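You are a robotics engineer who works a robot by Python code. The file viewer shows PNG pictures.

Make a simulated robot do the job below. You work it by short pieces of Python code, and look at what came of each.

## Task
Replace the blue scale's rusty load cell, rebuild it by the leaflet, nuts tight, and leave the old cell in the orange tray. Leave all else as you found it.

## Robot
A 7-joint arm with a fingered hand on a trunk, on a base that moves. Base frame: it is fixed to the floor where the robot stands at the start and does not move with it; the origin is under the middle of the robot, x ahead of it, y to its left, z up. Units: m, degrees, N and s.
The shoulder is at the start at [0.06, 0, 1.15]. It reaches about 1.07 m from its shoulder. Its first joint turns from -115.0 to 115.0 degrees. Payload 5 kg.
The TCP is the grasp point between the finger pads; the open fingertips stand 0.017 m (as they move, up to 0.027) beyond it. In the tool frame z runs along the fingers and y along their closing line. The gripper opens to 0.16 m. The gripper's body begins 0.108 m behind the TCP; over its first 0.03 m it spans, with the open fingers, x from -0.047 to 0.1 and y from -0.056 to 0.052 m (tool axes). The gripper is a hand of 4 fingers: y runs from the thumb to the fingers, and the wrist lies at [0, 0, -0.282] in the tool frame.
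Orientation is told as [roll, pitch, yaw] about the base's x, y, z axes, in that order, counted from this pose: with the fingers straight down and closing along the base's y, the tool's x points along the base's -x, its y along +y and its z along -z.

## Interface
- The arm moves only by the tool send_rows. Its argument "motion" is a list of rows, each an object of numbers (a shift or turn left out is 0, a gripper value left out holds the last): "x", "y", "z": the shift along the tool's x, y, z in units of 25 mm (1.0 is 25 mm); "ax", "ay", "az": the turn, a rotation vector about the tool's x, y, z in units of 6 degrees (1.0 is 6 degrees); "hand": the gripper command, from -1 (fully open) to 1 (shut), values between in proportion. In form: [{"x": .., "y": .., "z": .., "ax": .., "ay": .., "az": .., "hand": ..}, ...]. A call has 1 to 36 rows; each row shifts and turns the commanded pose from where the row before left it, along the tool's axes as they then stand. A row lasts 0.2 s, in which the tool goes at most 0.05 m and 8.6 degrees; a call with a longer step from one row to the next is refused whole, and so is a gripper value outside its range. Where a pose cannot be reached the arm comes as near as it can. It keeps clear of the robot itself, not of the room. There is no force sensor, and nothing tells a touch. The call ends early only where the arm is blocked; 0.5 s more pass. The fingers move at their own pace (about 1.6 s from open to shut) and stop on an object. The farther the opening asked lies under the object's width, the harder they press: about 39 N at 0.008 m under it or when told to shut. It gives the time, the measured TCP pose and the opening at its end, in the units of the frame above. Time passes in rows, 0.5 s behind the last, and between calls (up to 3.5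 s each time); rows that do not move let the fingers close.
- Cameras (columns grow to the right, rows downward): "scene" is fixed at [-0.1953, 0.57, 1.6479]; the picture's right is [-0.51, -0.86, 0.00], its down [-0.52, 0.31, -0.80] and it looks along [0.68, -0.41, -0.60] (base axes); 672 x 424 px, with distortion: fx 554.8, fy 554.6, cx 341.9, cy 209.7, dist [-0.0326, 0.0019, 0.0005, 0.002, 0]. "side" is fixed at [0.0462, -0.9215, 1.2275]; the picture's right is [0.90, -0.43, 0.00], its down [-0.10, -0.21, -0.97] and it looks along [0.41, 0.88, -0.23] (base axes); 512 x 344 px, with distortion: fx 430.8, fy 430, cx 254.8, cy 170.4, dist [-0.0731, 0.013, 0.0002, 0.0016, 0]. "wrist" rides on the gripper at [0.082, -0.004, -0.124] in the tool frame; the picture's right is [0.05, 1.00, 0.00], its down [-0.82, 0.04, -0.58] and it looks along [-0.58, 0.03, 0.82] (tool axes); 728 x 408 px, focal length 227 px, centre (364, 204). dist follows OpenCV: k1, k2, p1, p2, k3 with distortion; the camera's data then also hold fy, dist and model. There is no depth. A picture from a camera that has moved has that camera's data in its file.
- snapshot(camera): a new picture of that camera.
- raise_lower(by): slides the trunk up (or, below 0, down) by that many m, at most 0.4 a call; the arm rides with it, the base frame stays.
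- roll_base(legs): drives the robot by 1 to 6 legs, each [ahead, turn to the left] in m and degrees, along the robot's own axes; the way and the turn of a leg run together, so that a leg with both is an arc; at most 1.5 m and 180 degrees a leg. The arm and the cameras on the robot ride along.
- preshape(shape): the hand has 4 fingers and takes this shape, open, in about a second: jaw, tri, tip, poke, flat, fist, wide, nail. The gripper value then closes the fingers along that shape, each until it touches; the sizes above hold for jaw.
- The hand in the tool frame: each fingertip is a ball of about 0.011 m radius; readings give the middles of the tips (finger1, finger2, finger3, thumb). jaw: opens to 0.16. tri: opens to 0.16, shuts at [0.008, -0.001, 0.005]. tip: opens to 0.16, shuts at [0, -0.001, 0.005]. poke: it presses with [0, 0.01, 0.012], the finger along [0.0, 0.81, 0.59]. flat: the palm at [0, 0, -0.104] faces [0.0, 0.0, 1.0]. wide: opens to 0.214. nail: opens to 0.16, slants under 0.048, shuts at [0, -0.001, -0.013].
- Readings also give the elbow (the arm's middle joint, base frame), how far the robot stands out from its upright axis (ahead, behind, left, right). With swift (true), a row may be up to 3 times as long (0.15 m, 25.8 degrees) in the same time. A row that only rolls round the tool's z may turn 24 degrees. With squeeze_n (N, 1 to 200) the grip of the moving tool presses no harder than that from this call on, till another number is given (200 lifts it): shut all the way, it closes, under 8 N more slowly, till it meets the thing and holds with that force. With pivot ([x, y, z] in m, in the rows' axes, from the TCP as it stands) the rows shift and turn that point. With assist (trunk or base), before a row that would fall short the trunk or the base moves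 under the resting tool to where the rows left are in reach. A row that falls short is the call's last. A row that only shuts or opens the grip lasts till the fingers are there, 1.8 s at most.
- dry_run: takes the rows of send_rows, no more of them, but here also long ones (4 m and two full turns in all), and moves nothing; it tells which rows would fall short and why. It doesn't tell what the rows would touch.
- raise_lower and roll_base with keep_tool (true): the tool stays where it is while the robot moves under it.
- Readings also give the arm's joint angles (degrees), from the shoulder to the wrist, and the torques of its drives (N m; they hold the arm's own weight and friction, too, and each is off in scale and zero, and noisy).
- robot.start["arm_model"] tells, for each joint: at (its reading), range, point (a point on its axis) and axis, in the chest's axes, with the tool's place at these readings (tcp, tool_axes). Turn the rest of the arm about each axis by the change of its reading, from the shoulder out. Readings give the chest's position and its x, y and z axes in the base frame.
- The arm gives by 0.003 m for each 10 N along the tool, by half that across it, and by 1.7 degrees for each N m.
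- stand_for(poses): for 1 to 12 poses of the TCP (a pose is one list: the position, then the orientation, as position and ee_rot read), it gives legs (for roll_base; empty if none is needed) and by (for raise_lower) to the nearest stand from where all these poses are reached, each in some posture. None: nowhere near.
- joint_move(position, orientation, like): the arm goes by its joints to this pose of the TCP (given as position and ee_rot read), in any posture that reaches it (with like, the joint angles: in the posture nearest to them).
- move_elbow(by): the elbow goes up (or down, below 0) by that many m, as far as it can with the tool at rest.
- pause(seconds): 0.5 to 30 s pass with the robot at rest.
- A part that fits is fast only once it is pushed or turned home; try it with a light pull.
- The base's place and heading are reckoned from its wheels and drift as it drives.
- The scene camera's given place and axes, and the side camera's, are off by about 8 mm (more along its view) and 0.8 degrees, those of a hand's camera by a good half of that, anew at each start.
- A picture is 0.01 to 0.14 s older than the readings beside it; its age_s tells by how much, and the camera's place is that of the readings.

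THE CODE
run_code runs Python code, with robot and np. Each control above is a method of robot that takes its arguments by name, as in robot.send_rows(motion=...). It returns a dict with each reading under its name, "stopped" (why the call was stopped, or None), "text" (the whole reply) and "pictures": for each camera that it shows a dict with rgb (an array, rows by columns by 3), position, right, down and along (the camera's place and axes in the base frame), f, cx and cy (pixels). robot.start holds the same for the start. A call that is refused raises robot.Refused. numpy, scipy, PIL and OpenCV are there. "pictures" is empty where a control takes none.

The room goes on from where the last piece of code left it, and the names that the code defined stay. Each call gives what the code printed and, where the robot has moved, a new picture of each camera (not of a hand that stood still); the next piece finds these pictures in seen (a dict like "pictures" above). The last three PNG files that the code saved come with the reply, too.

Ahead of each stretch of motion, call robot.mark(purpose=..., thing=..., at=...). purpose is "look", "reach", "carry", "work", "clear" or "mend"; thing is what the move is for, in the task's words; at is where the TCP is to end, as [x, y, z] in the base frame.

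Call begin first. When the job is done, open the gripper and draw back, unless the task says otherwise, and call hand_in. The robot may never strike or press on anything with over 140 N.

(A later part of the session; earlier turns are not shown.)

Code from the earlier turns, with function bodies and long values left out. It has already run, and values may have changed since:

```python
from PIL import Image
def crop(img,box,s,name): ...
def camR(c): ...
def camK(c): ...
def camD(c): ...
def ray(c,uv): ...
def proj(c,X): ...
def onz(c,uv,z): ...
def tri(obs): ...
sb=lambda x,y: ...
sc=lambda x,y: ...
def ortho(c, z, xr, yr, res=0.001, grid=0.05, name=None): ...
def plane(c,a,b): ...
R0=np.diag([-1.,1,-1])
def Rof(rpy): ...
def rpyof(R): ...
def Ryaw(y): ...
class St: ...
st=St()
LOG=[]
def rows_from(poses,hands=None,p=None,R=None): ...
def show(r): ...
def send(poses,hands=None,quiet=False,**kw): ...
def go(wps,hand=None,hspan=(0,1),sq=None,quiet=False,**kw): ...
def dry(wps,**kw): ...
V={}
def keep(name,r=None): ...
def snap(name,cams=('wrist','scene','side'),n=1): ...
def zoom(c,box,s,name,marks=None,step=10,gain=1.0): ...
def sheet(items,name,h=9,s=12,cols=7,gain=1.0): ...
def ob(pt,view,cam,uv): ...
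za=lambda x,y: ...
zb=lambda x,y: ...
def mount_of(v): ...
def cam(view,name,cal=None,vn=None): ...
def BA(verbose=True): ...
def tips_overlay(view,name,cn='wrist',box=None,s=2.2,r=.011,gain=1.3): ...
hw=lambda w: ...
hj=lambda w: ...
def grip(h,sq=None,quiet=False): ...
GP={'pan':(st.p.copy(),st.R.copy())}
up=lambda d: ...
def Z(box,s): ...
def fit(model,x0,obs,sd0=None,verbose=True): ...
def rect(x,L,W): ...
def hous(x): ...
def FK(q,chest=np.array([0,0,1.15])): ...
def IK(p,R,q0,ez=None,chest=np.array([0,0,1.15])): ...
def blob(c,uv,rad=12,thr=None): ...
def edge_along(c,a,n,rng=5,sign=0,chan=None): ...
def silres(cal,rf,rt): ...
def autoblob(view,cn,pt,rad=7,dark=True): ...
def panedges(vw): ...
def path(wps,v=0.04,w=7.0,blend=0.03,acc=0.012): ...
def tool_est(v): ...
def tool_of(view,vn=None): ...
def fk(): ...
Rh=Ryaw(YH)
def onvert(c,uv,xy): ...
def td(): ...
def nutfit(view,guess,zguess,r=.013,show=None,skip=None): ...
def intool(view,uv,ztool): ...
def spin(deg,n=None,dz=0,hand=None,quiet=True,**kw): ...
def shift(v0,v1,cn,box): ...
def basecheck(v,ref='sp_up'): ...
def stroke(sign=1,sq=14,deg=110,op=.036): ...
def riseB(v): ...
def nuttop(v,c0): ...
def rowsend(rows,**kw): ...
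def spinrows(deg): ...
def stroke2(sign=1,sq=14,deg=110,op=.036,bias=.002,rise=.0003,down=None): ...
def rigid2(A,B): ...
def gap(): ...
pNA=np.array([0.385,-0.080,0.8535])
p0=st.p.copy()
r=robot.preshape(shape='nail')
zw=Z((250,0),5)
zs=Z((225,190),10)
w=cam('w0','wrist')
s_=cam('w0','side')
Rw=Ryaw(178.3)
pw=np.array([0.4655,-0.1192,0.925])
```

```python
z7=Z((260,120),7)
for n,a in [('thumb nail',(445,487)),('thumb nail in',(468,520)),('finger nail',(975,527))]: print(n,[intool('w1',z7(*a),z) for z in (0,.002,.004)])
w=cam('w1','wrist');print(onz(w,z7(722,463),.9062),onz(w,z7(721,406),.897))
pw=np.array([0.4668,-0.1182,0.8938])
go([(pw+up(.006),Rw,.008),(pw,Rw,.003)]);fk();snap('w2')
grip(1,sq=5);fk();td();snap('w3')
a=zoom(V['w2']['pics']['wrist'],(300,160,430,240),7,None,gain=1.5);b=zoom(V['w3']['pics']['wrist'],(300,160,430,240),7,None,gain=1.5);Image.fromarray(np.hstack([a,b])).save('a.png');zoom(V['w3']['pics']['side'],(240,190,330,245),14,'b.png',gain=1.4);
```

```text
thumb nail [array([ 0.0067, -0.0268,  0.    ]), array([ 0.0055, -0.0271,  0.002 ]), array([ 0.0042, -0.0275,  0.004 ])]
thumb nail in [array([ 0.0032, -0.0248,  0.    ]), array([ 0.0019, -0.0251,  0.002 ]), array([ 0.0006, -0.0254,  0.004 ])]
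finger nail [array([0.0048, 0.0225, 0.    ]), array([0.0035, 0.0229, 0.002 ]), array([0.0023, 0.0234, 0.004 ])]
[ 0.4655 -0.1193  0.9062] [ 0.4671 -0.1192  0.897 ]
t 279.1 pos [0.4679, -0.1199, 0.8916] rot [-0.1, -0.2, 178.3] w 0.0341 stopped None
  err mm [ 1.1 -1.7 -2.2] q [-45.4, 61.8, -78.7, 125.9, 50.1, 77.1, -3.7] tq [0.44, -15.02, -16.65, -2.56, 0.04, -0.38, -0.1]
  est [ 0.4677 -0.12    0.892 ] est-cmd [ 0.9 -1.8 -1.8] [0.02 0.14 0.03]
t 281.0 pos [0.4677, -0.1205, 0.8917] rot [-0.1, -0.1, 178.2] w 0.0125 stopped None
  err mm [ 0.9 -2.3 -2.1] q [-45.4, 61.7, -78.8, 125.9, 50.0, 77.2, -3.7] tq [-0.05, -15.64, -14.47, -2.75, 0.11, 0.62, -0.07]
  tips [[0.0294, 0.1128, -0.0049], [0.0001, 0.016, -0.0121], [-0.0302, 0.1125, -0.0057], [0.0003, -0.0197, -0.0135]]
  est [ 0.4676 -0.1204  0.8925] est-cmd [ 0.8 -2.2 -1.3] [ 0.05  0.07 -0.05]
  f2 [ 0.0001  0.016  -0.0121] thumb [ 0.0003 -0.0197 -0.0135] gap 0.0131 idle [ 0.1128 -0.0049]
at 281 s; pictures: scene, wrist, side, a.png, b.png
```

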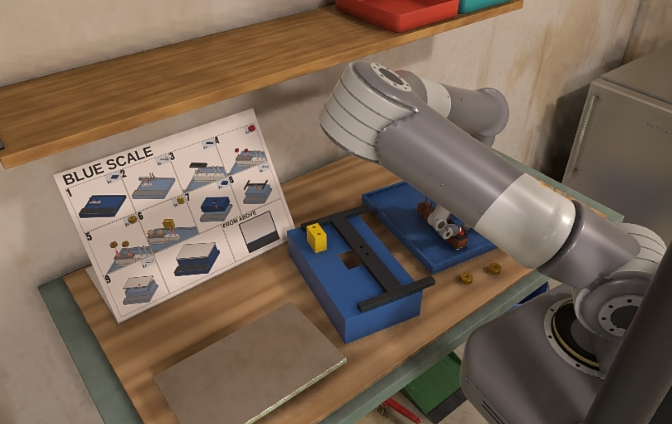

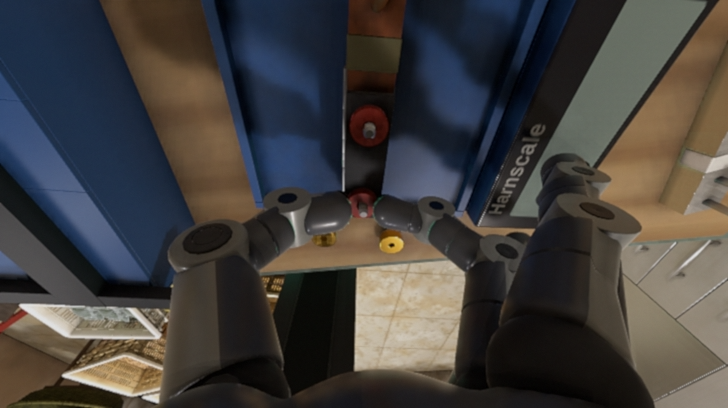

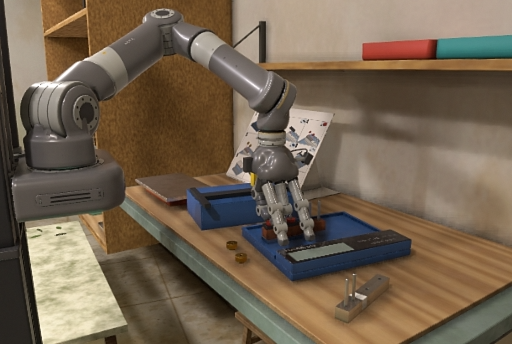

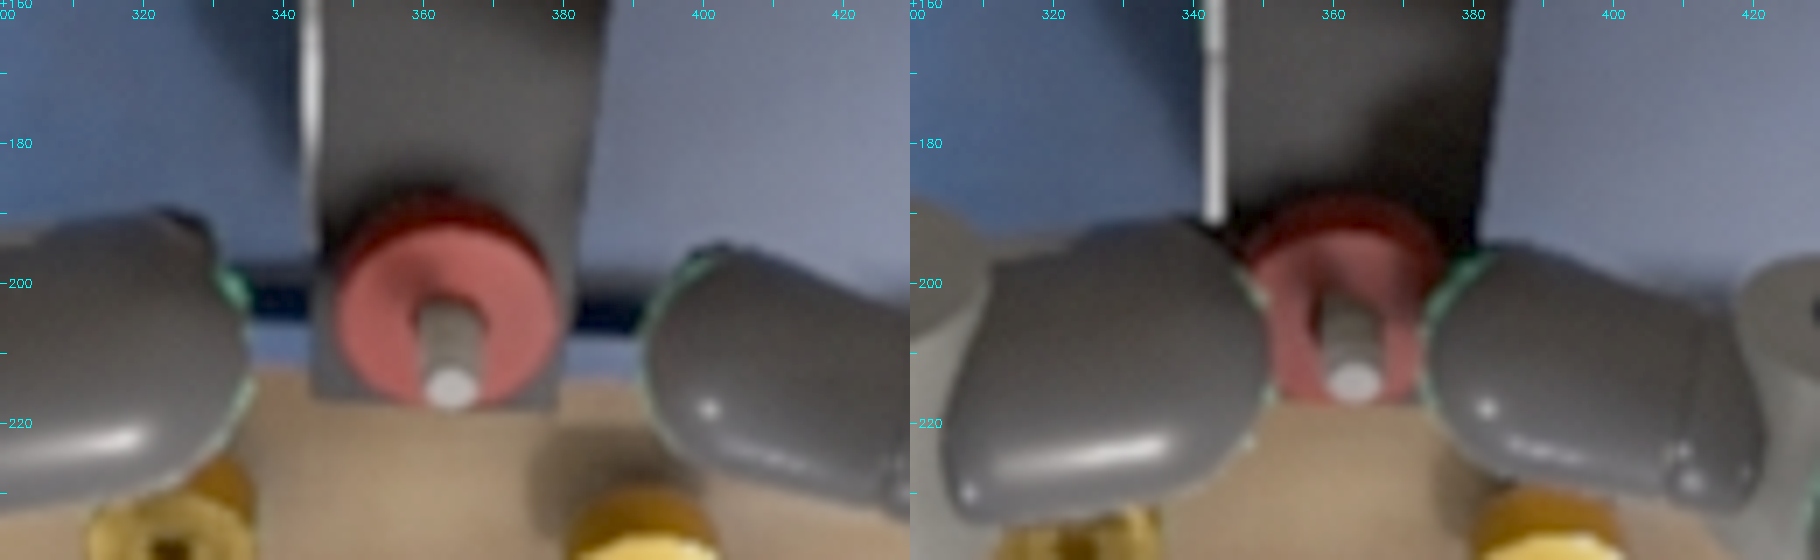

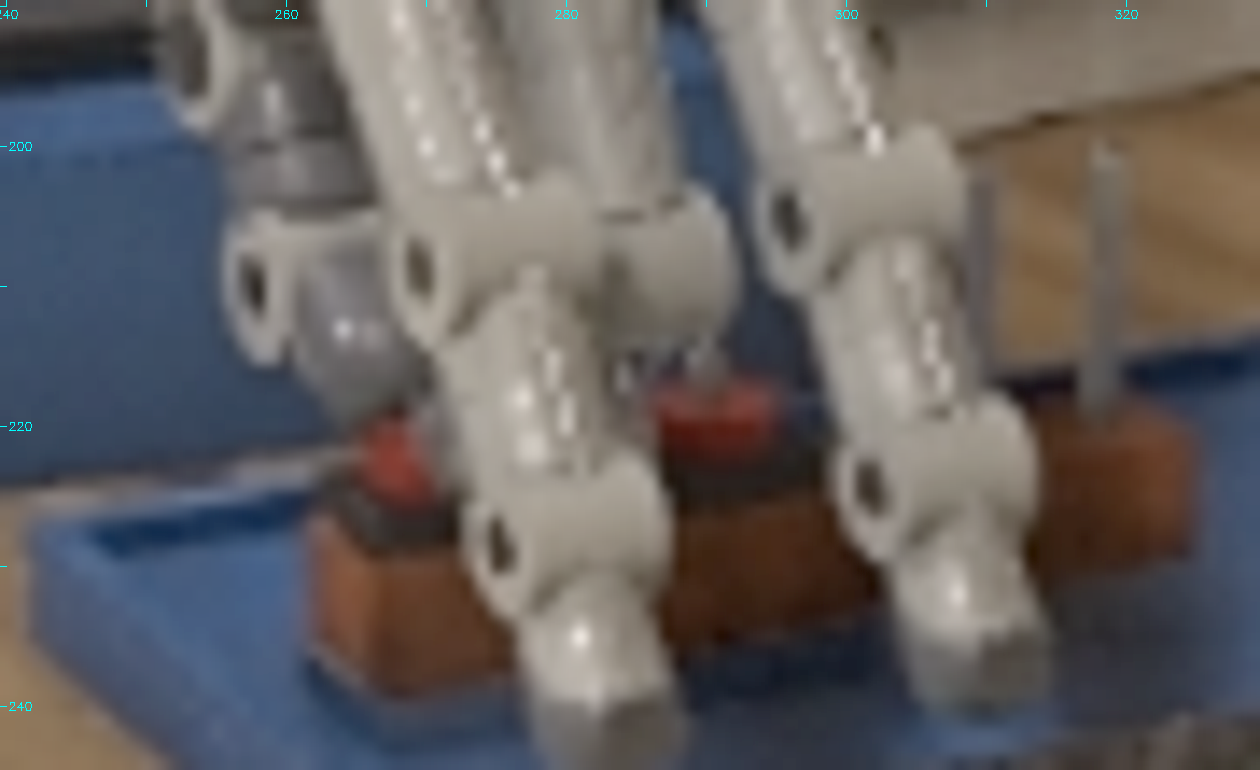

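```python
import inspect
snap('w0',n=2)
for c in ('wrist','scene','side'):
    pic=V['w0']['pics'][c];h,w=pic['rgb'].shape[:2]
    zoom(pic,(0,0,w,h),2 if c!='side' else 2.6,f'{c}_full.png',step=20)
print(st.last['fingertips'],gap())
```

```text
[[0.0294, 0.1128, -0.0049], [0.0001, 0.016, -0.0121], [-0.0302, 0.1125, -0.0057], [0.0003, -0.0197, -0.0135]] 0.013099999999999997
at 281 s; pictures: wrist_full.png, scene_full.png, side_full.png
```

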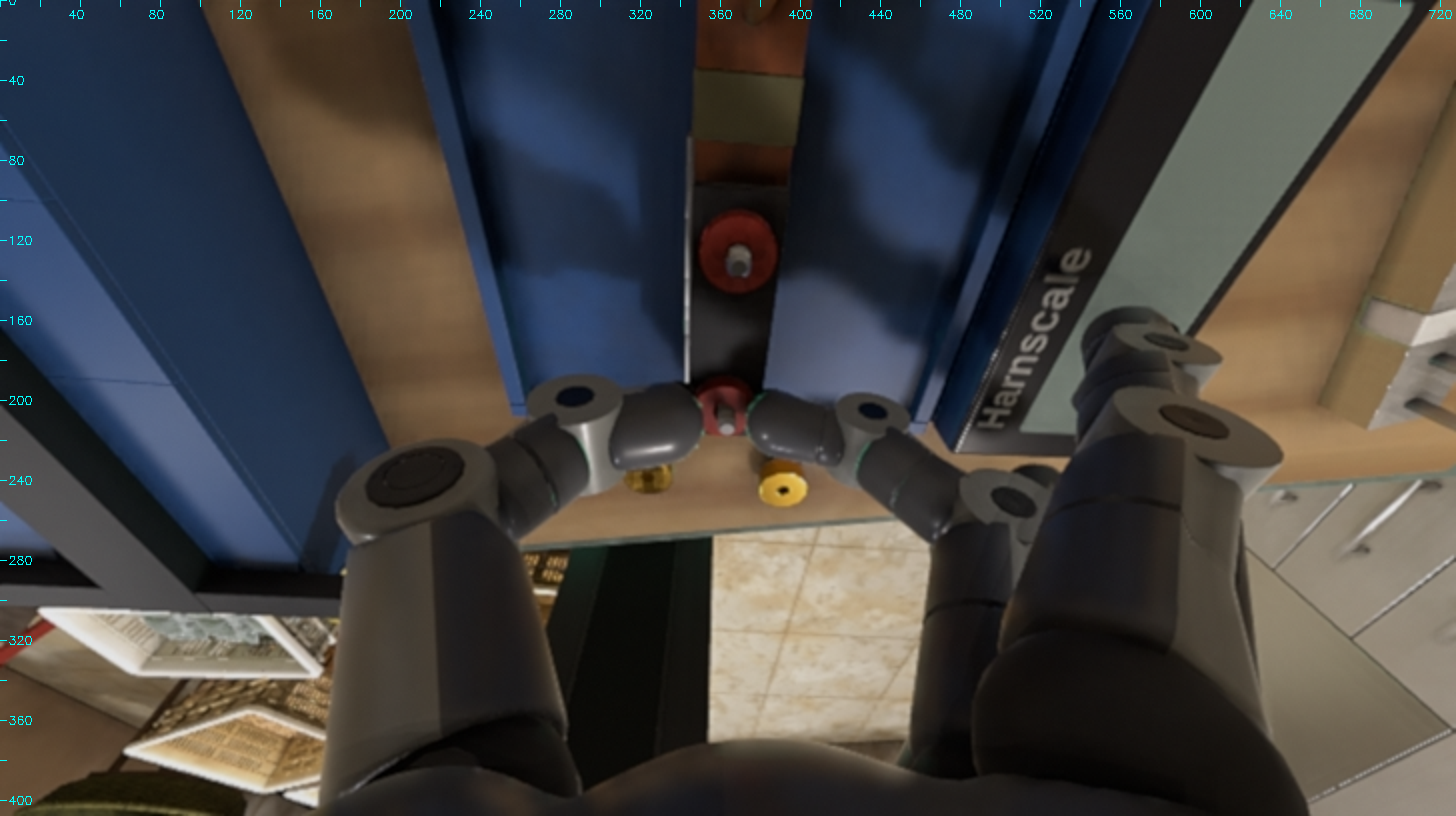

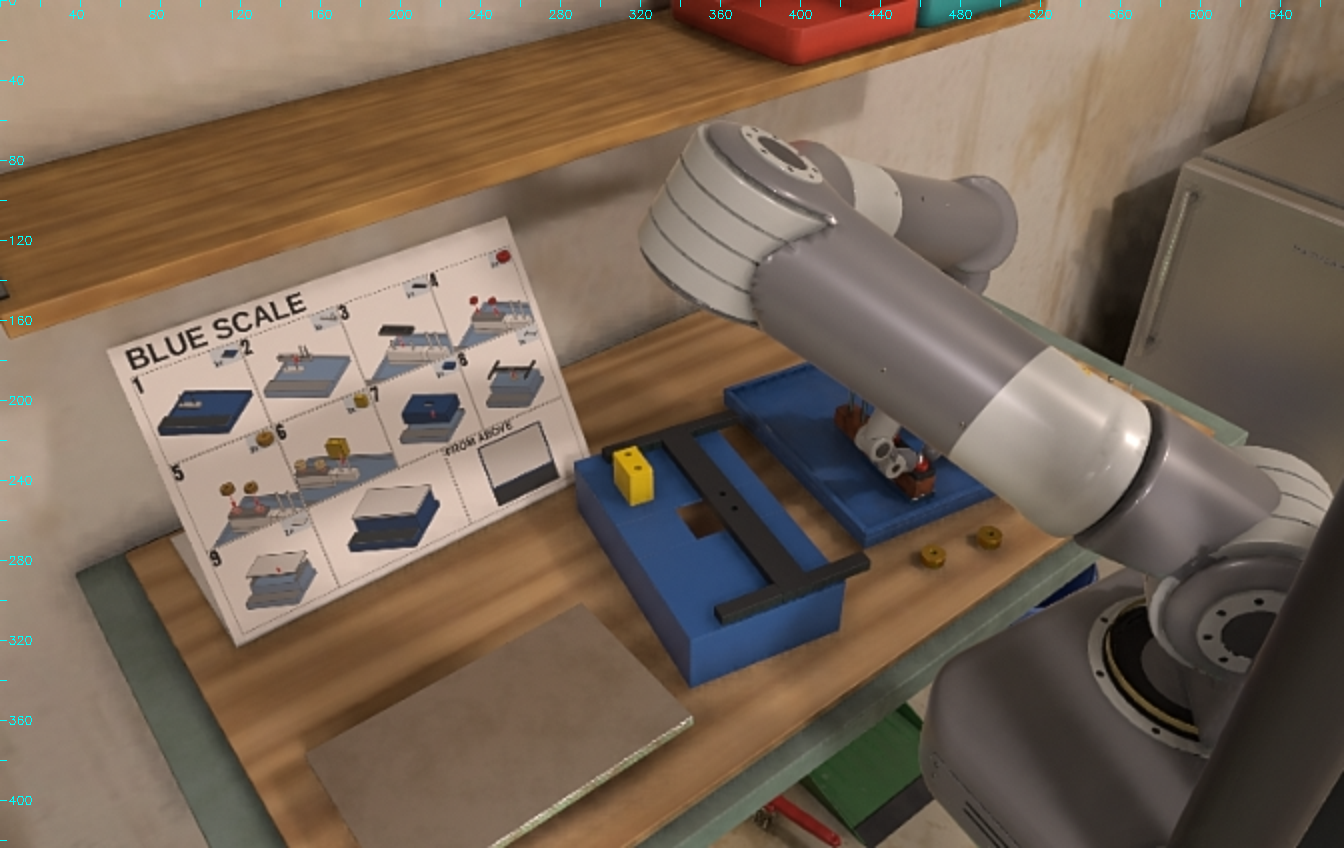

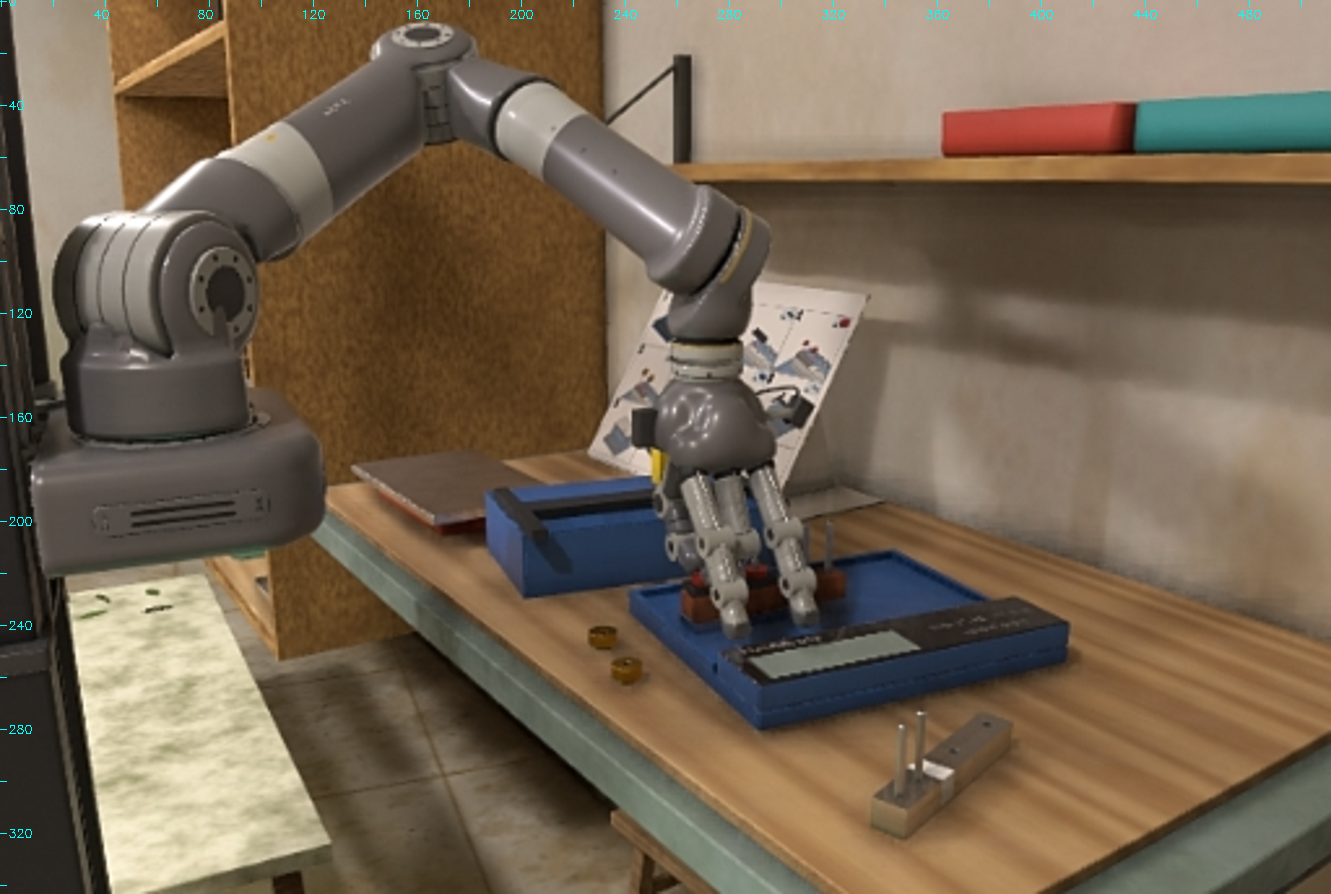

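```python
p0=st.p.copy()
GP['washA']=(p0.copy(),st.R.copy())
robot.mark(purpose='carry',thing='outer red washer',at=(p0+up(.028)).tolist())
r=send([(p0+up(d),st.R) for d in (.002,.006,.012,.019,.025,.028)])
print(r['fingertips'],gap());fk()
snap('w1',n=2)
zoom(V['w1']['pics']['wrist'],(290,150,440,260),7,'a.png',gain=1.4)
zoom(V['w1']['pics']['side'],(240,180,340,260),10,'b.png',gain=1.3)
```

```text
t 282.6 pos [0.4663, -0.1187, 0.9207] rot [0.0, -0.1, 178.3] w 0.0108 stopped None
  err mm [-0.5 -0.5 -1.1] q [-47.0, 59.1, -81.9, 125.7, 45.5, 78.6, -2.4] tq [1.06, -14.69, -15.95, -2.98, -0.11, -0.13, 0.01]
[[0.03, 0.0996, 0.001], [-0.0005, 0.0146, -0.0112], [-0.0297, 0.0997, 0.0024], [0.0001, -0.0211, -0.0138]] 0.013100000000000004
  est [ 0.4664 -0.1191  0.9205] est-cmd [-0.4 -0.9 -1.3] [-0.02  0.06  0.04]
at 283 s; pictures: scene, wrist, side, a.png, b.png
```

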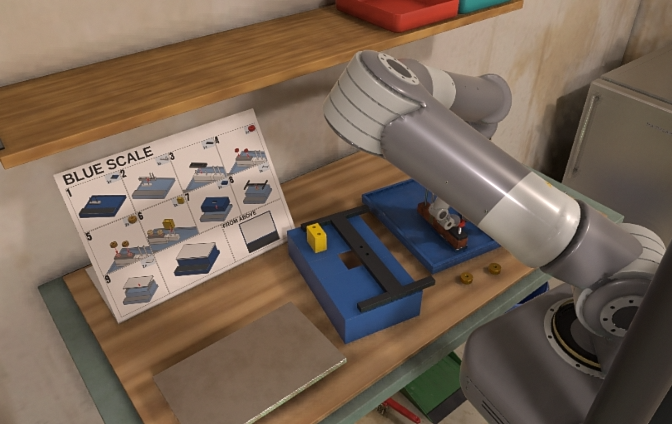

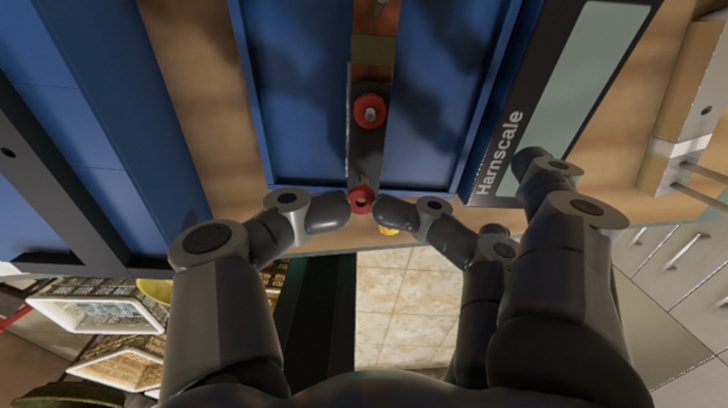

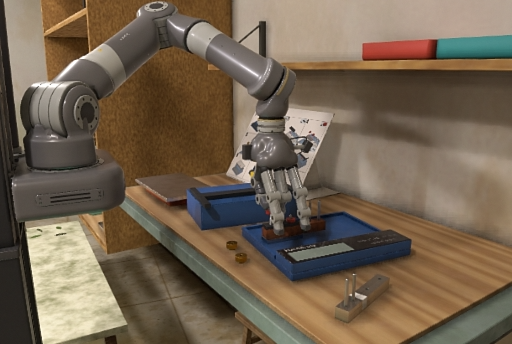

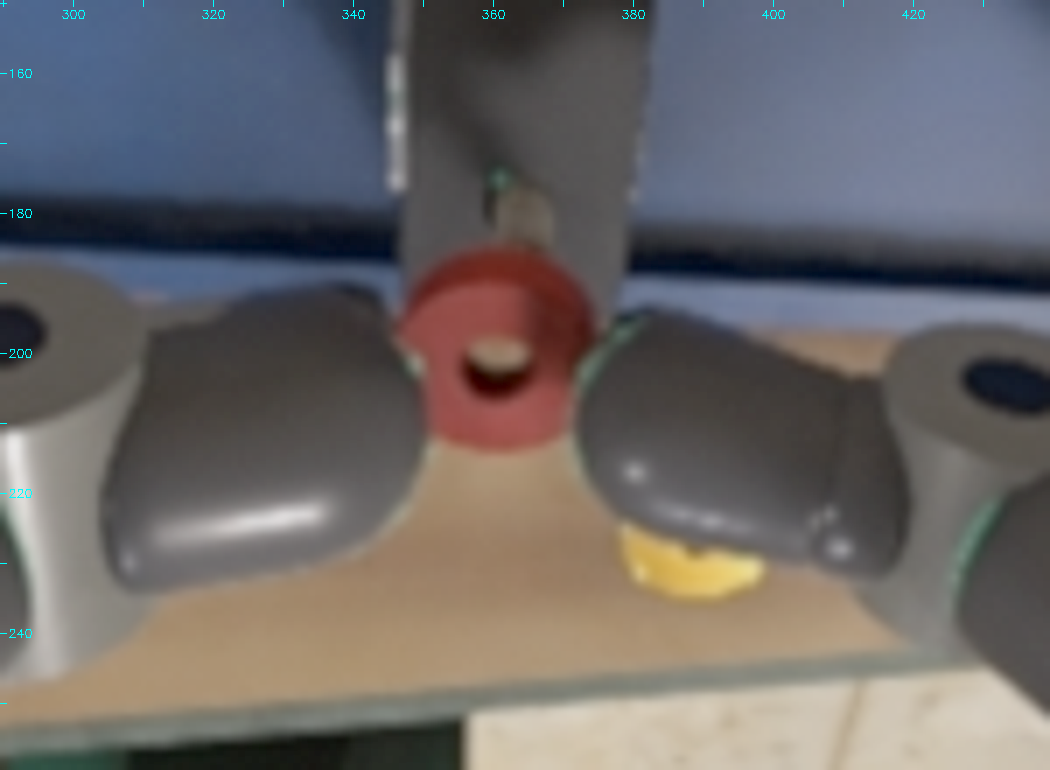

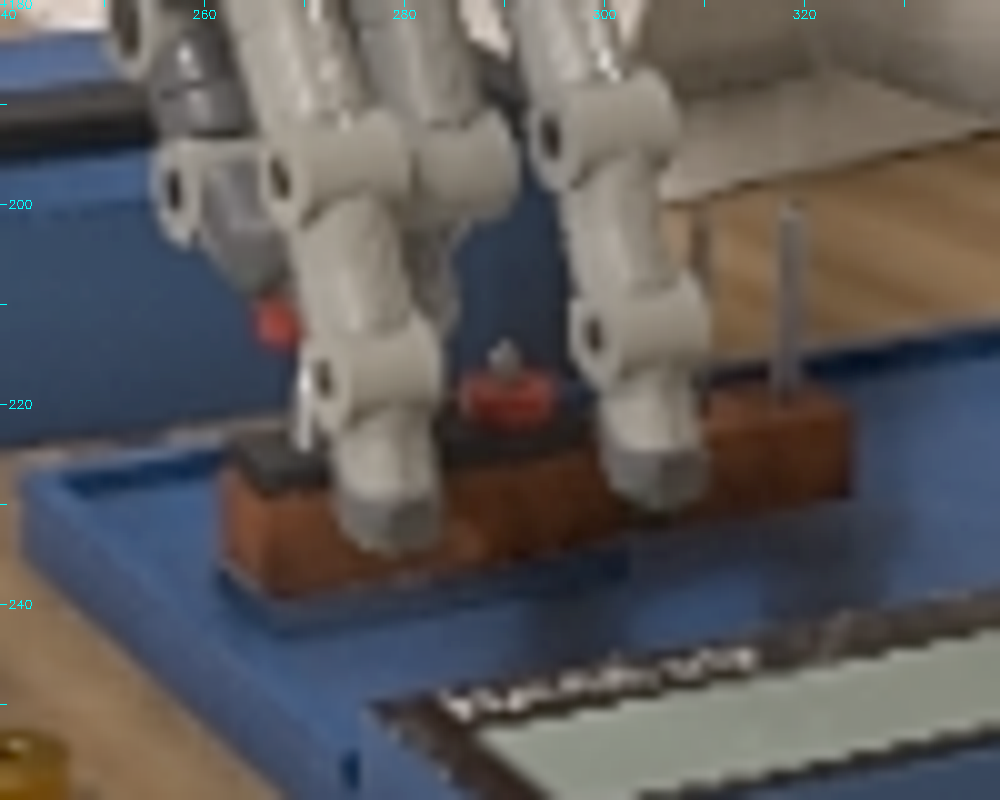

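```python
cs=cam('w1','side')
for zt in (-.0065,-.0045,-.0025): print(zt,intool('w1',(360.5,202.0),zt),intool('w0',(362.5,206.0),zt))
for uv in [(409,343),(511,283),(430,343),(511,296),(330,343),(200,250)]: print(uv,onz(cs,uv,.833))
p,R=tool_of('w1')
print(proj(cs,[p+R@np.array([x,0,z]) for x,z in ((-.0105,-.0045),(-.0105,.0035),(0,-.0045))]))
zoom(V['w1']['pics']['side'],(300,240,512,344),6,'a.png',gain=1.2)
```

```text
-0.0065 [ 0.0023 -0.0025 -0.0065] [-0.0007 -0.0011 -0.0065]
-0.0045 [ 0.001  -0.0025 -0.0045] [-0.0021 -0.001  -0.0045]
-0.0025 [-0.0004 -0.0024 -0.0025] [-0.0036 -0.0009 -0.0025]
(409, 343) [ 0.4862 -0.5269  0.833 ]
(511, 283) [ 0.7985 -0.478   0.833 ]
(430, 343) [ 0.514  -0.5414  0.833 ]
(511, 296) [ 0.7521 -0.5095  0.833 ]
(330, 343) [ 0.3815 -0.4735  0.833 ]
(200, 250) [ 0.3173 -0.0619  0.833 ]
[[266.418  209.9526]
 [266.4049 213.3787]
 [270.6876 209.3432]]
at 283 s; pictures: a.png
```

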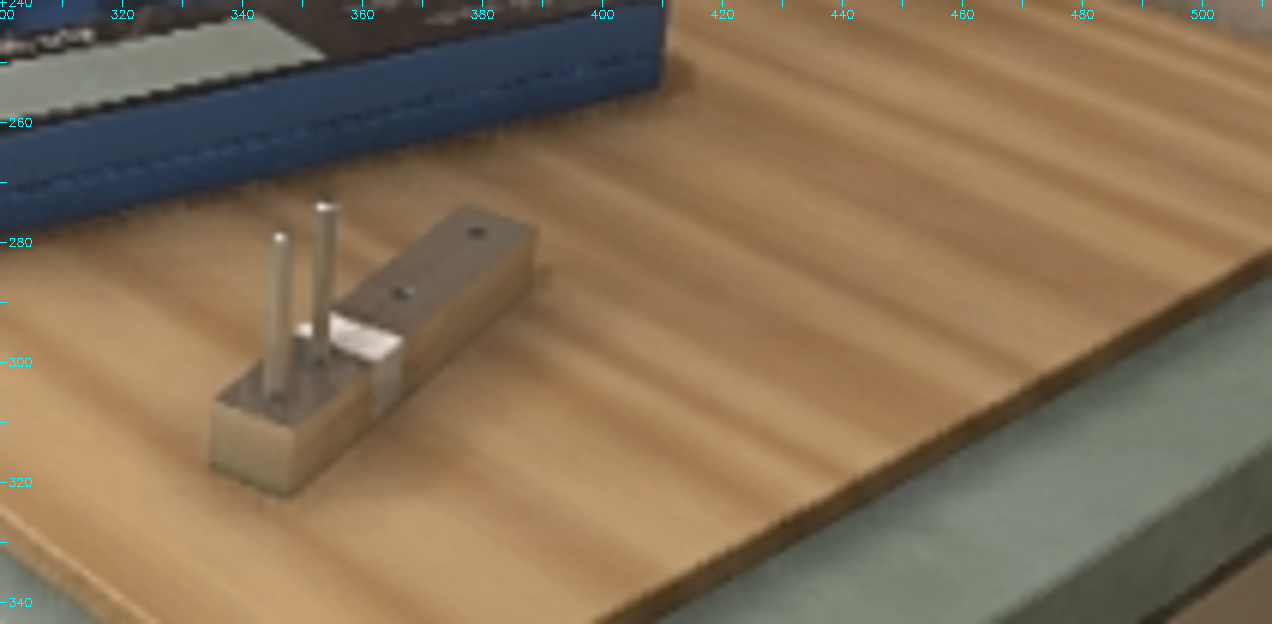

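```python
def Rr(y,roll): return Ryaw(y)@R0.T@Rof([roll,0,0])
Rp=Rr(178.3,4.5)
print('idle',Rp@np.array([0,.1,.0125]),'washer',Rp@np.array([0,0,.005]))
tgt=np.array([.655,-.385,.8405])
print(dry([(tgt+up(.04),Rp),(tgt,Rp)]) if False else '')
robot.mark(purpose='carry',thing='outer red washer',at=tgt.tolist())
go([((.485,-.16,.932),Rw),((.64,-.365,.915),Rp),(tgt+up(.03),Rp,.025),(tgt+up(.003),Rp,.010)],v=.04)
print(st.last['fingertips'],gap());fk()
snap('w2',n=2)
zoom(V['w2']['pics']['wrist'],(290,150,440,260),7,'a.png',gain=1.4)
zoom(V['w2']['pics']['side'],(370,220,490,310),9,'b.png',gain=1.3)
```

```text
idle [-0.003  -0.1006 -0.0046] washer [-0.     -0.0004 -0.005 ]

t 286.0 pos [0.6533, -0.3851, 0.8423] rot [4.5, 0.0, 178.2] w 0.0107 stopped None
  err mm [-1.7 -0.1 -1.2] q [0.5, 79.9, -69.5, 66.0, 44.9, 85.4, 5.1] tq [0.71, -27.1, -17.82, -2.89, -0.02, -0.65, -0.05]
[[0.03, 0.0996, 0.001], [-0.0005, 0.0146, -0.0112], [-0.0297, 0.0997, 0.0024], [0.0001, -0.0211, -0.0138]] 0.013100000000000004
  est [ 0.6536 -0.3857  0.8419] est-cmd [-1.4 -0.7 -1.6] [-0.02 -0.03 -0.02]
at 286 s; pictures: scene, wrist, side, a.png, b.png
```

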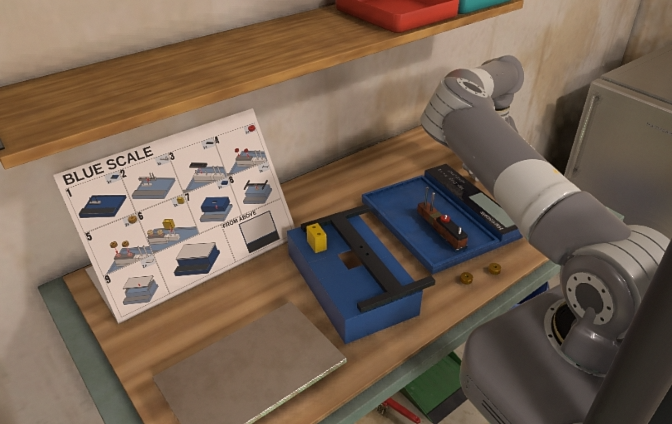

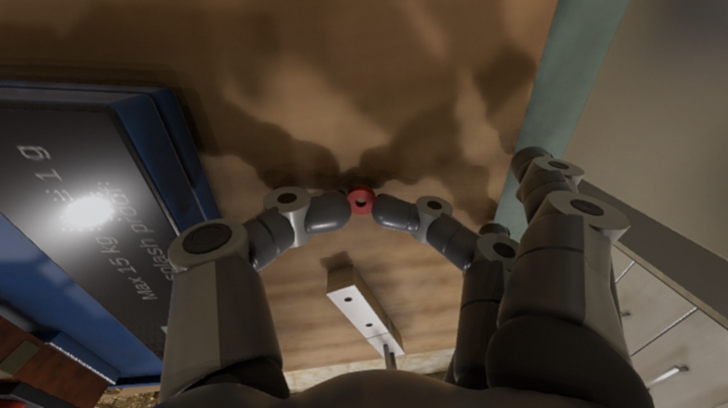

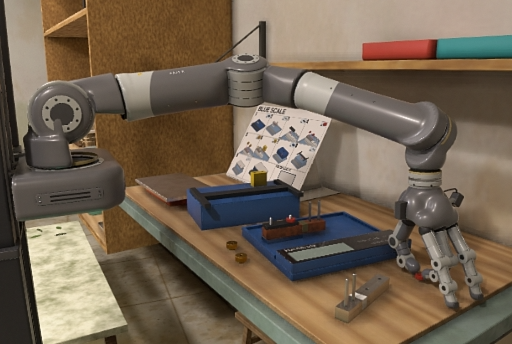

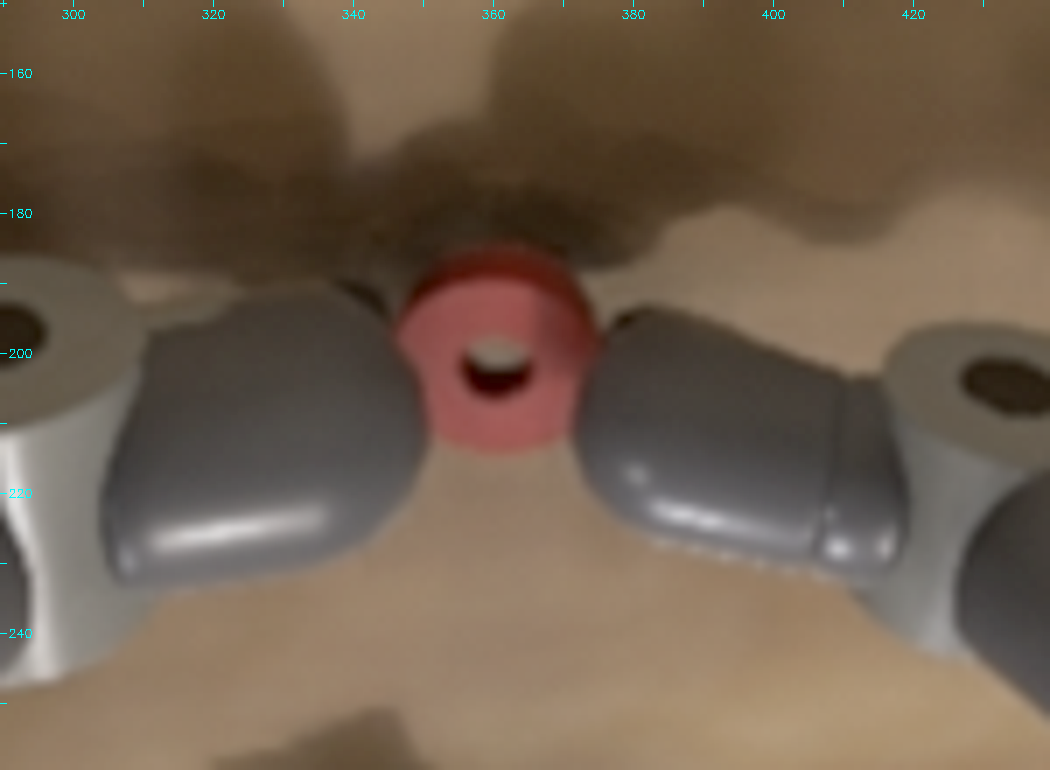

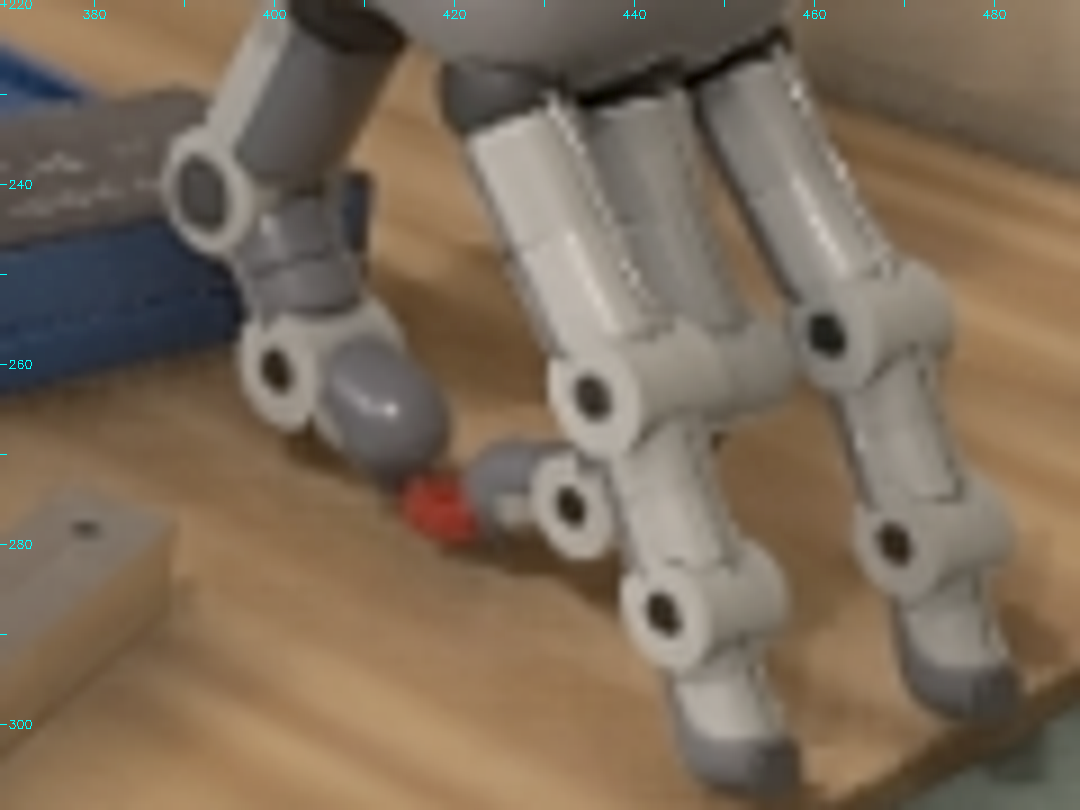

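```python
print([ (r['gripper_width'],r['fingertips'][1],r['fingertips'][3]) for r in LOG[-6:]])
go([(tgt+up(.0003),Rp,.004)],quiet=True);fk()
grip(hj(.031))
snap('w3')
pB=np.array([.5164,-.1202,.8938])
robot.mark(purpose='reach',thing='inner red washer',at=pB.tolist())
go([(tgt+up(.035),Rp,.02),((.63,-.345,.925),Rw),(pB+[0,-.015,.045],Rw),(pB+up(.020),Rw,.02)],v=.04)
fk();print(st.last['fingertips'])
snap('w4',n=2)
c=cam('w4','wrist');p,R=tool_of('w4')
zoom(c,(290,110,440,230),7,'a.png',gain=1.4,marks=proj(c,[(.5160,-.1213,.906),(.5160,-.1213,.897),(.466,-.1193,.906)]))
zoom(V['w4']['pics']['side'],(370,230,490,310),9,'b.png',gain=1.3)
```

```text
[(0.0948, [0.0002, 0.051, 0.0057], [0.0006, -0.0652, 0.004]), (0.0427, [0.0003, 0.0285, -0.0109], [0.0004, -0.0319, -0.0138]), (0.0341, [0.0003, 0.0277, -0.0116], [-0.0003, -0.0296, -0.0133]), (0.0125, [0.0001, 0.016, -0.0121], [0.0003, -0.0197, -0.0135]), (0.0108, [-0.0005, 0.0146, -0.0112], [0.0001, -0.0211, -0.0138]), (0.0107, [-0.0005, 0.0146, -0.0112], [0.0001, -0.0211, -0.0138])]
  est [ 0.6543 -0.3866  0.838 ] est-cmd [-0.7 -1.6 -2.8] [-0.02 -0.09 -0.01]
t 288.1 pos [0.6545, -0.3868, 0.8374] rot [4.5, 0.1, 178.2] w 0.0308 stopped None
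  err mm [-0.5 -1.8 -3.4] q [0.6, 80.1, -69.3, 65.9, 45.1, 85.1, 5.2] tq [0.65, -27.02, -17.18, -2.87, -0.04, -0.43, -0.09]
  tips [[0.0299, 0.1238, -0.0148], [0.0006, 0.0256, -0.0111], [-0.0299, 0.124, -0.0148], [-0.0007, -0.0287, -0.0137]]
t 291.1 pos [0.5161, -0.1216, 0.912] rot [-0.1, 0.0, 178.4] w 0.0309 stopped None
  err mm [-0.3 -1.4 -1.8] q [-42.8, 62.1, -78.7, 117.1, 45.4, 81.1, 1.2] tq [0.96, -16.84, -17.3, -3.16, -0.02, -0.2, -0.11]
  est [ 0.5161 -0.1211  0.9122] est-cmd [-0.3 -0.9 -1.6] [0.05 0.07 0.06]
[[0.0297, 0.1247, -0.0154], [0.0006, 0.0256, -0.0111], [-0.0299, 0.124, -0.0148], [-0.0007, -0.0287, -0.0137]]
at 291 s; pictures: scene, wrist, side, a.png, b.png
```

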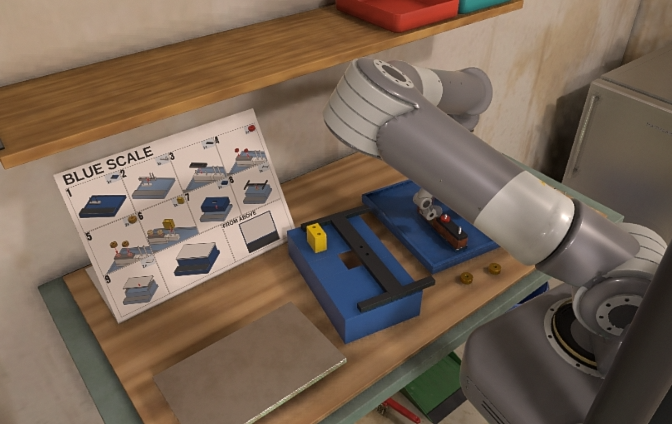

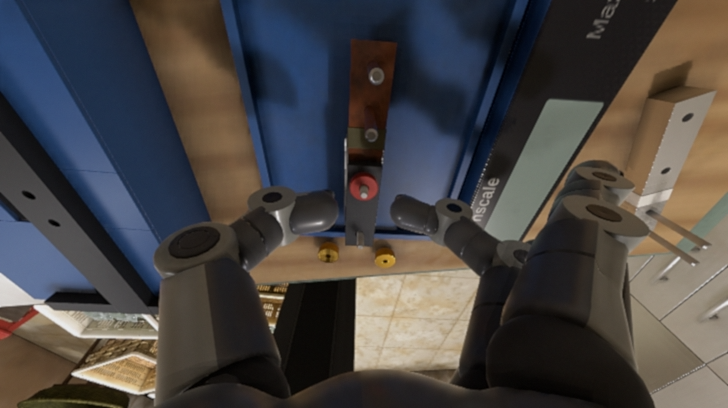

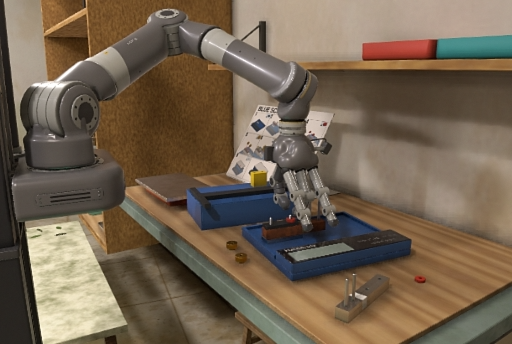

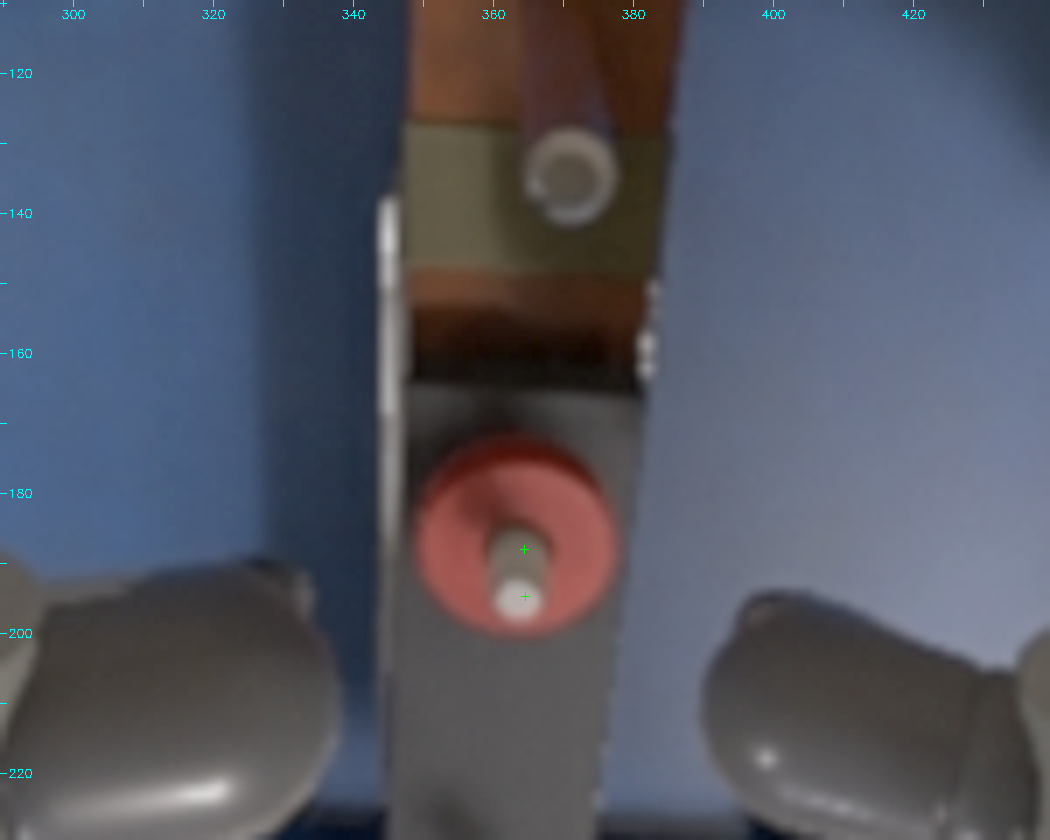

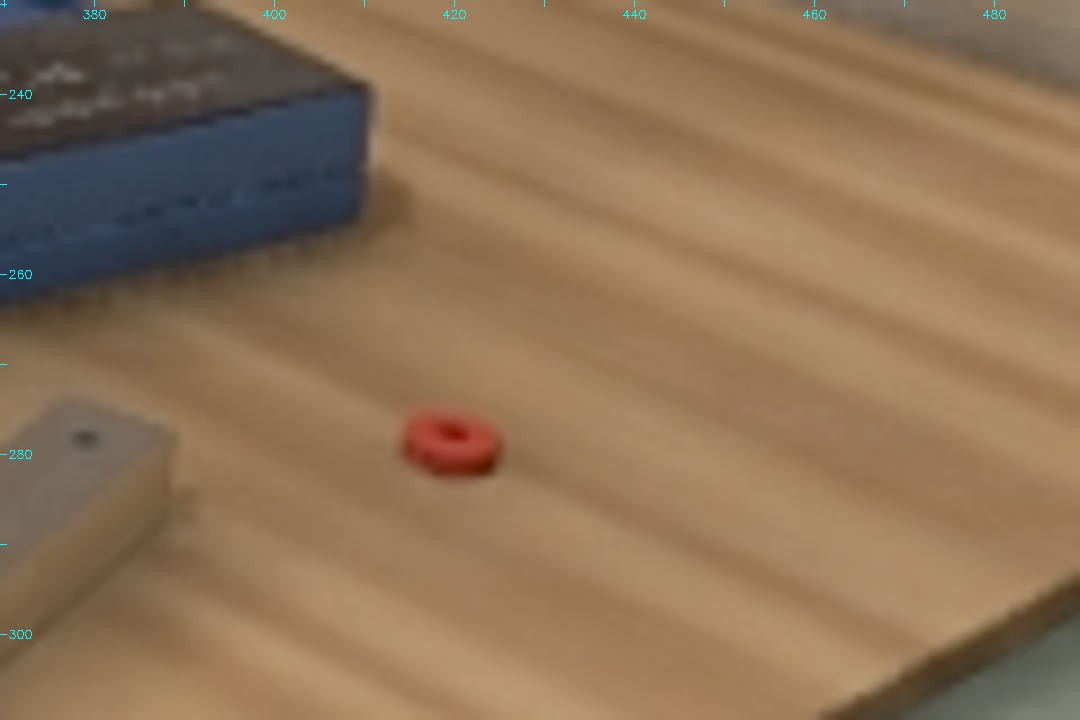

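```python
c=cam('w4','wrist');print('studB',onz(c,(363.5,195),.906),'pin-',onz(c,(371,134.5),.9325),'pin+',onz(c,(376,76),.9325))
pB=np.array([.5160,-.1213,.8938])
go([(pB,Rw,.008)]);fk()
grip(1,5)
robot.mark(purpose='carry',thing='inner red washer',at=[.615,-.385,.841])
r=send([(pB+up(d),st.R) for d in (.002,.006,.012,.019,.025,.029)])
print(r['fingertips'],gap());fk()
snap('w5',n=2)
zoom(V['w5']['pics']['wrist'],(290,150,440,260),7,'a.png',gain=1.4)
zoom(V['w5']['pics']['side'],(240,180,340,260),10,'b.png',gain=1.3)
```

```text
studB [ 0.5158 -0.1206  0.906 ] pin- [ 0.5663 -0.1228  0.9325] pin+ [ 0.59   -0.1237  0.9325]
t 292.1 pos [0.5151, -0.1216, 0.8914] rot [-0.1, -0.1, 178.4] w 0.0309 stopped None
  err mm [-0.9 -0.3 -2.4] q [-41.9, 63.5, -76.6, 117.4, 48.3, 79.5, 0.6] tq [0.53, -17.31, -18.05, -2.78, -0.04, -0.43, -0.12]
  est [ 0.5156 -0.1211  0.8919] est-cmd [-0.4  0.2 -1.9] [0.11 0.1  0.11]
t 293.8 pos [0.5153, -0.1222, 0.8938] rot [-0.1, 0.0, 178.4] w 0.0117 stopped None
  err mm [-0.7 -0.9  0. ] q [-41.9, 63.5, -76.7, 117.5, 48.2, 79.5, 0.6] tq [0.45, -17.42, -16.33, -2.64, 0.15, 0.32, -0.14]
  tips [[0.03, 0.1092, -0.0025], [-0.0003, 0.0153, -0.0124], [-0.0295, 0.1132, -0.0041], [0.0, -0.0209, -0.0143]]
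t 295.4 pos [0.5148, -0.1212, 0.922] rot [-0.1, 0.0, 178.4] w 0.0104 stopped None
  err mm [-1.2  0.1 -0.8] q [-43.3, 61.3, -79.8, 117.0, 44.0, 82.0, 1.3] tq [1.42, -15.92, -16.74, -3.33, -0.01, -0.2, -0.07]
[[0.0307, 0.1042, 0.0013], [0.0, 0.0155, -0.0109], [-0.0292, 0.1004, 0.002], [0.0, -0.0209, -0.0143]] 0.013800000000000003
  est [ 0.5151 -0.1209  0.9215] est-cmd [-0.9  0.4 -1.3] [0.1  0.02 0.07]
at 295 s; pictures: scene, wrist, side, a.png, b.png
```

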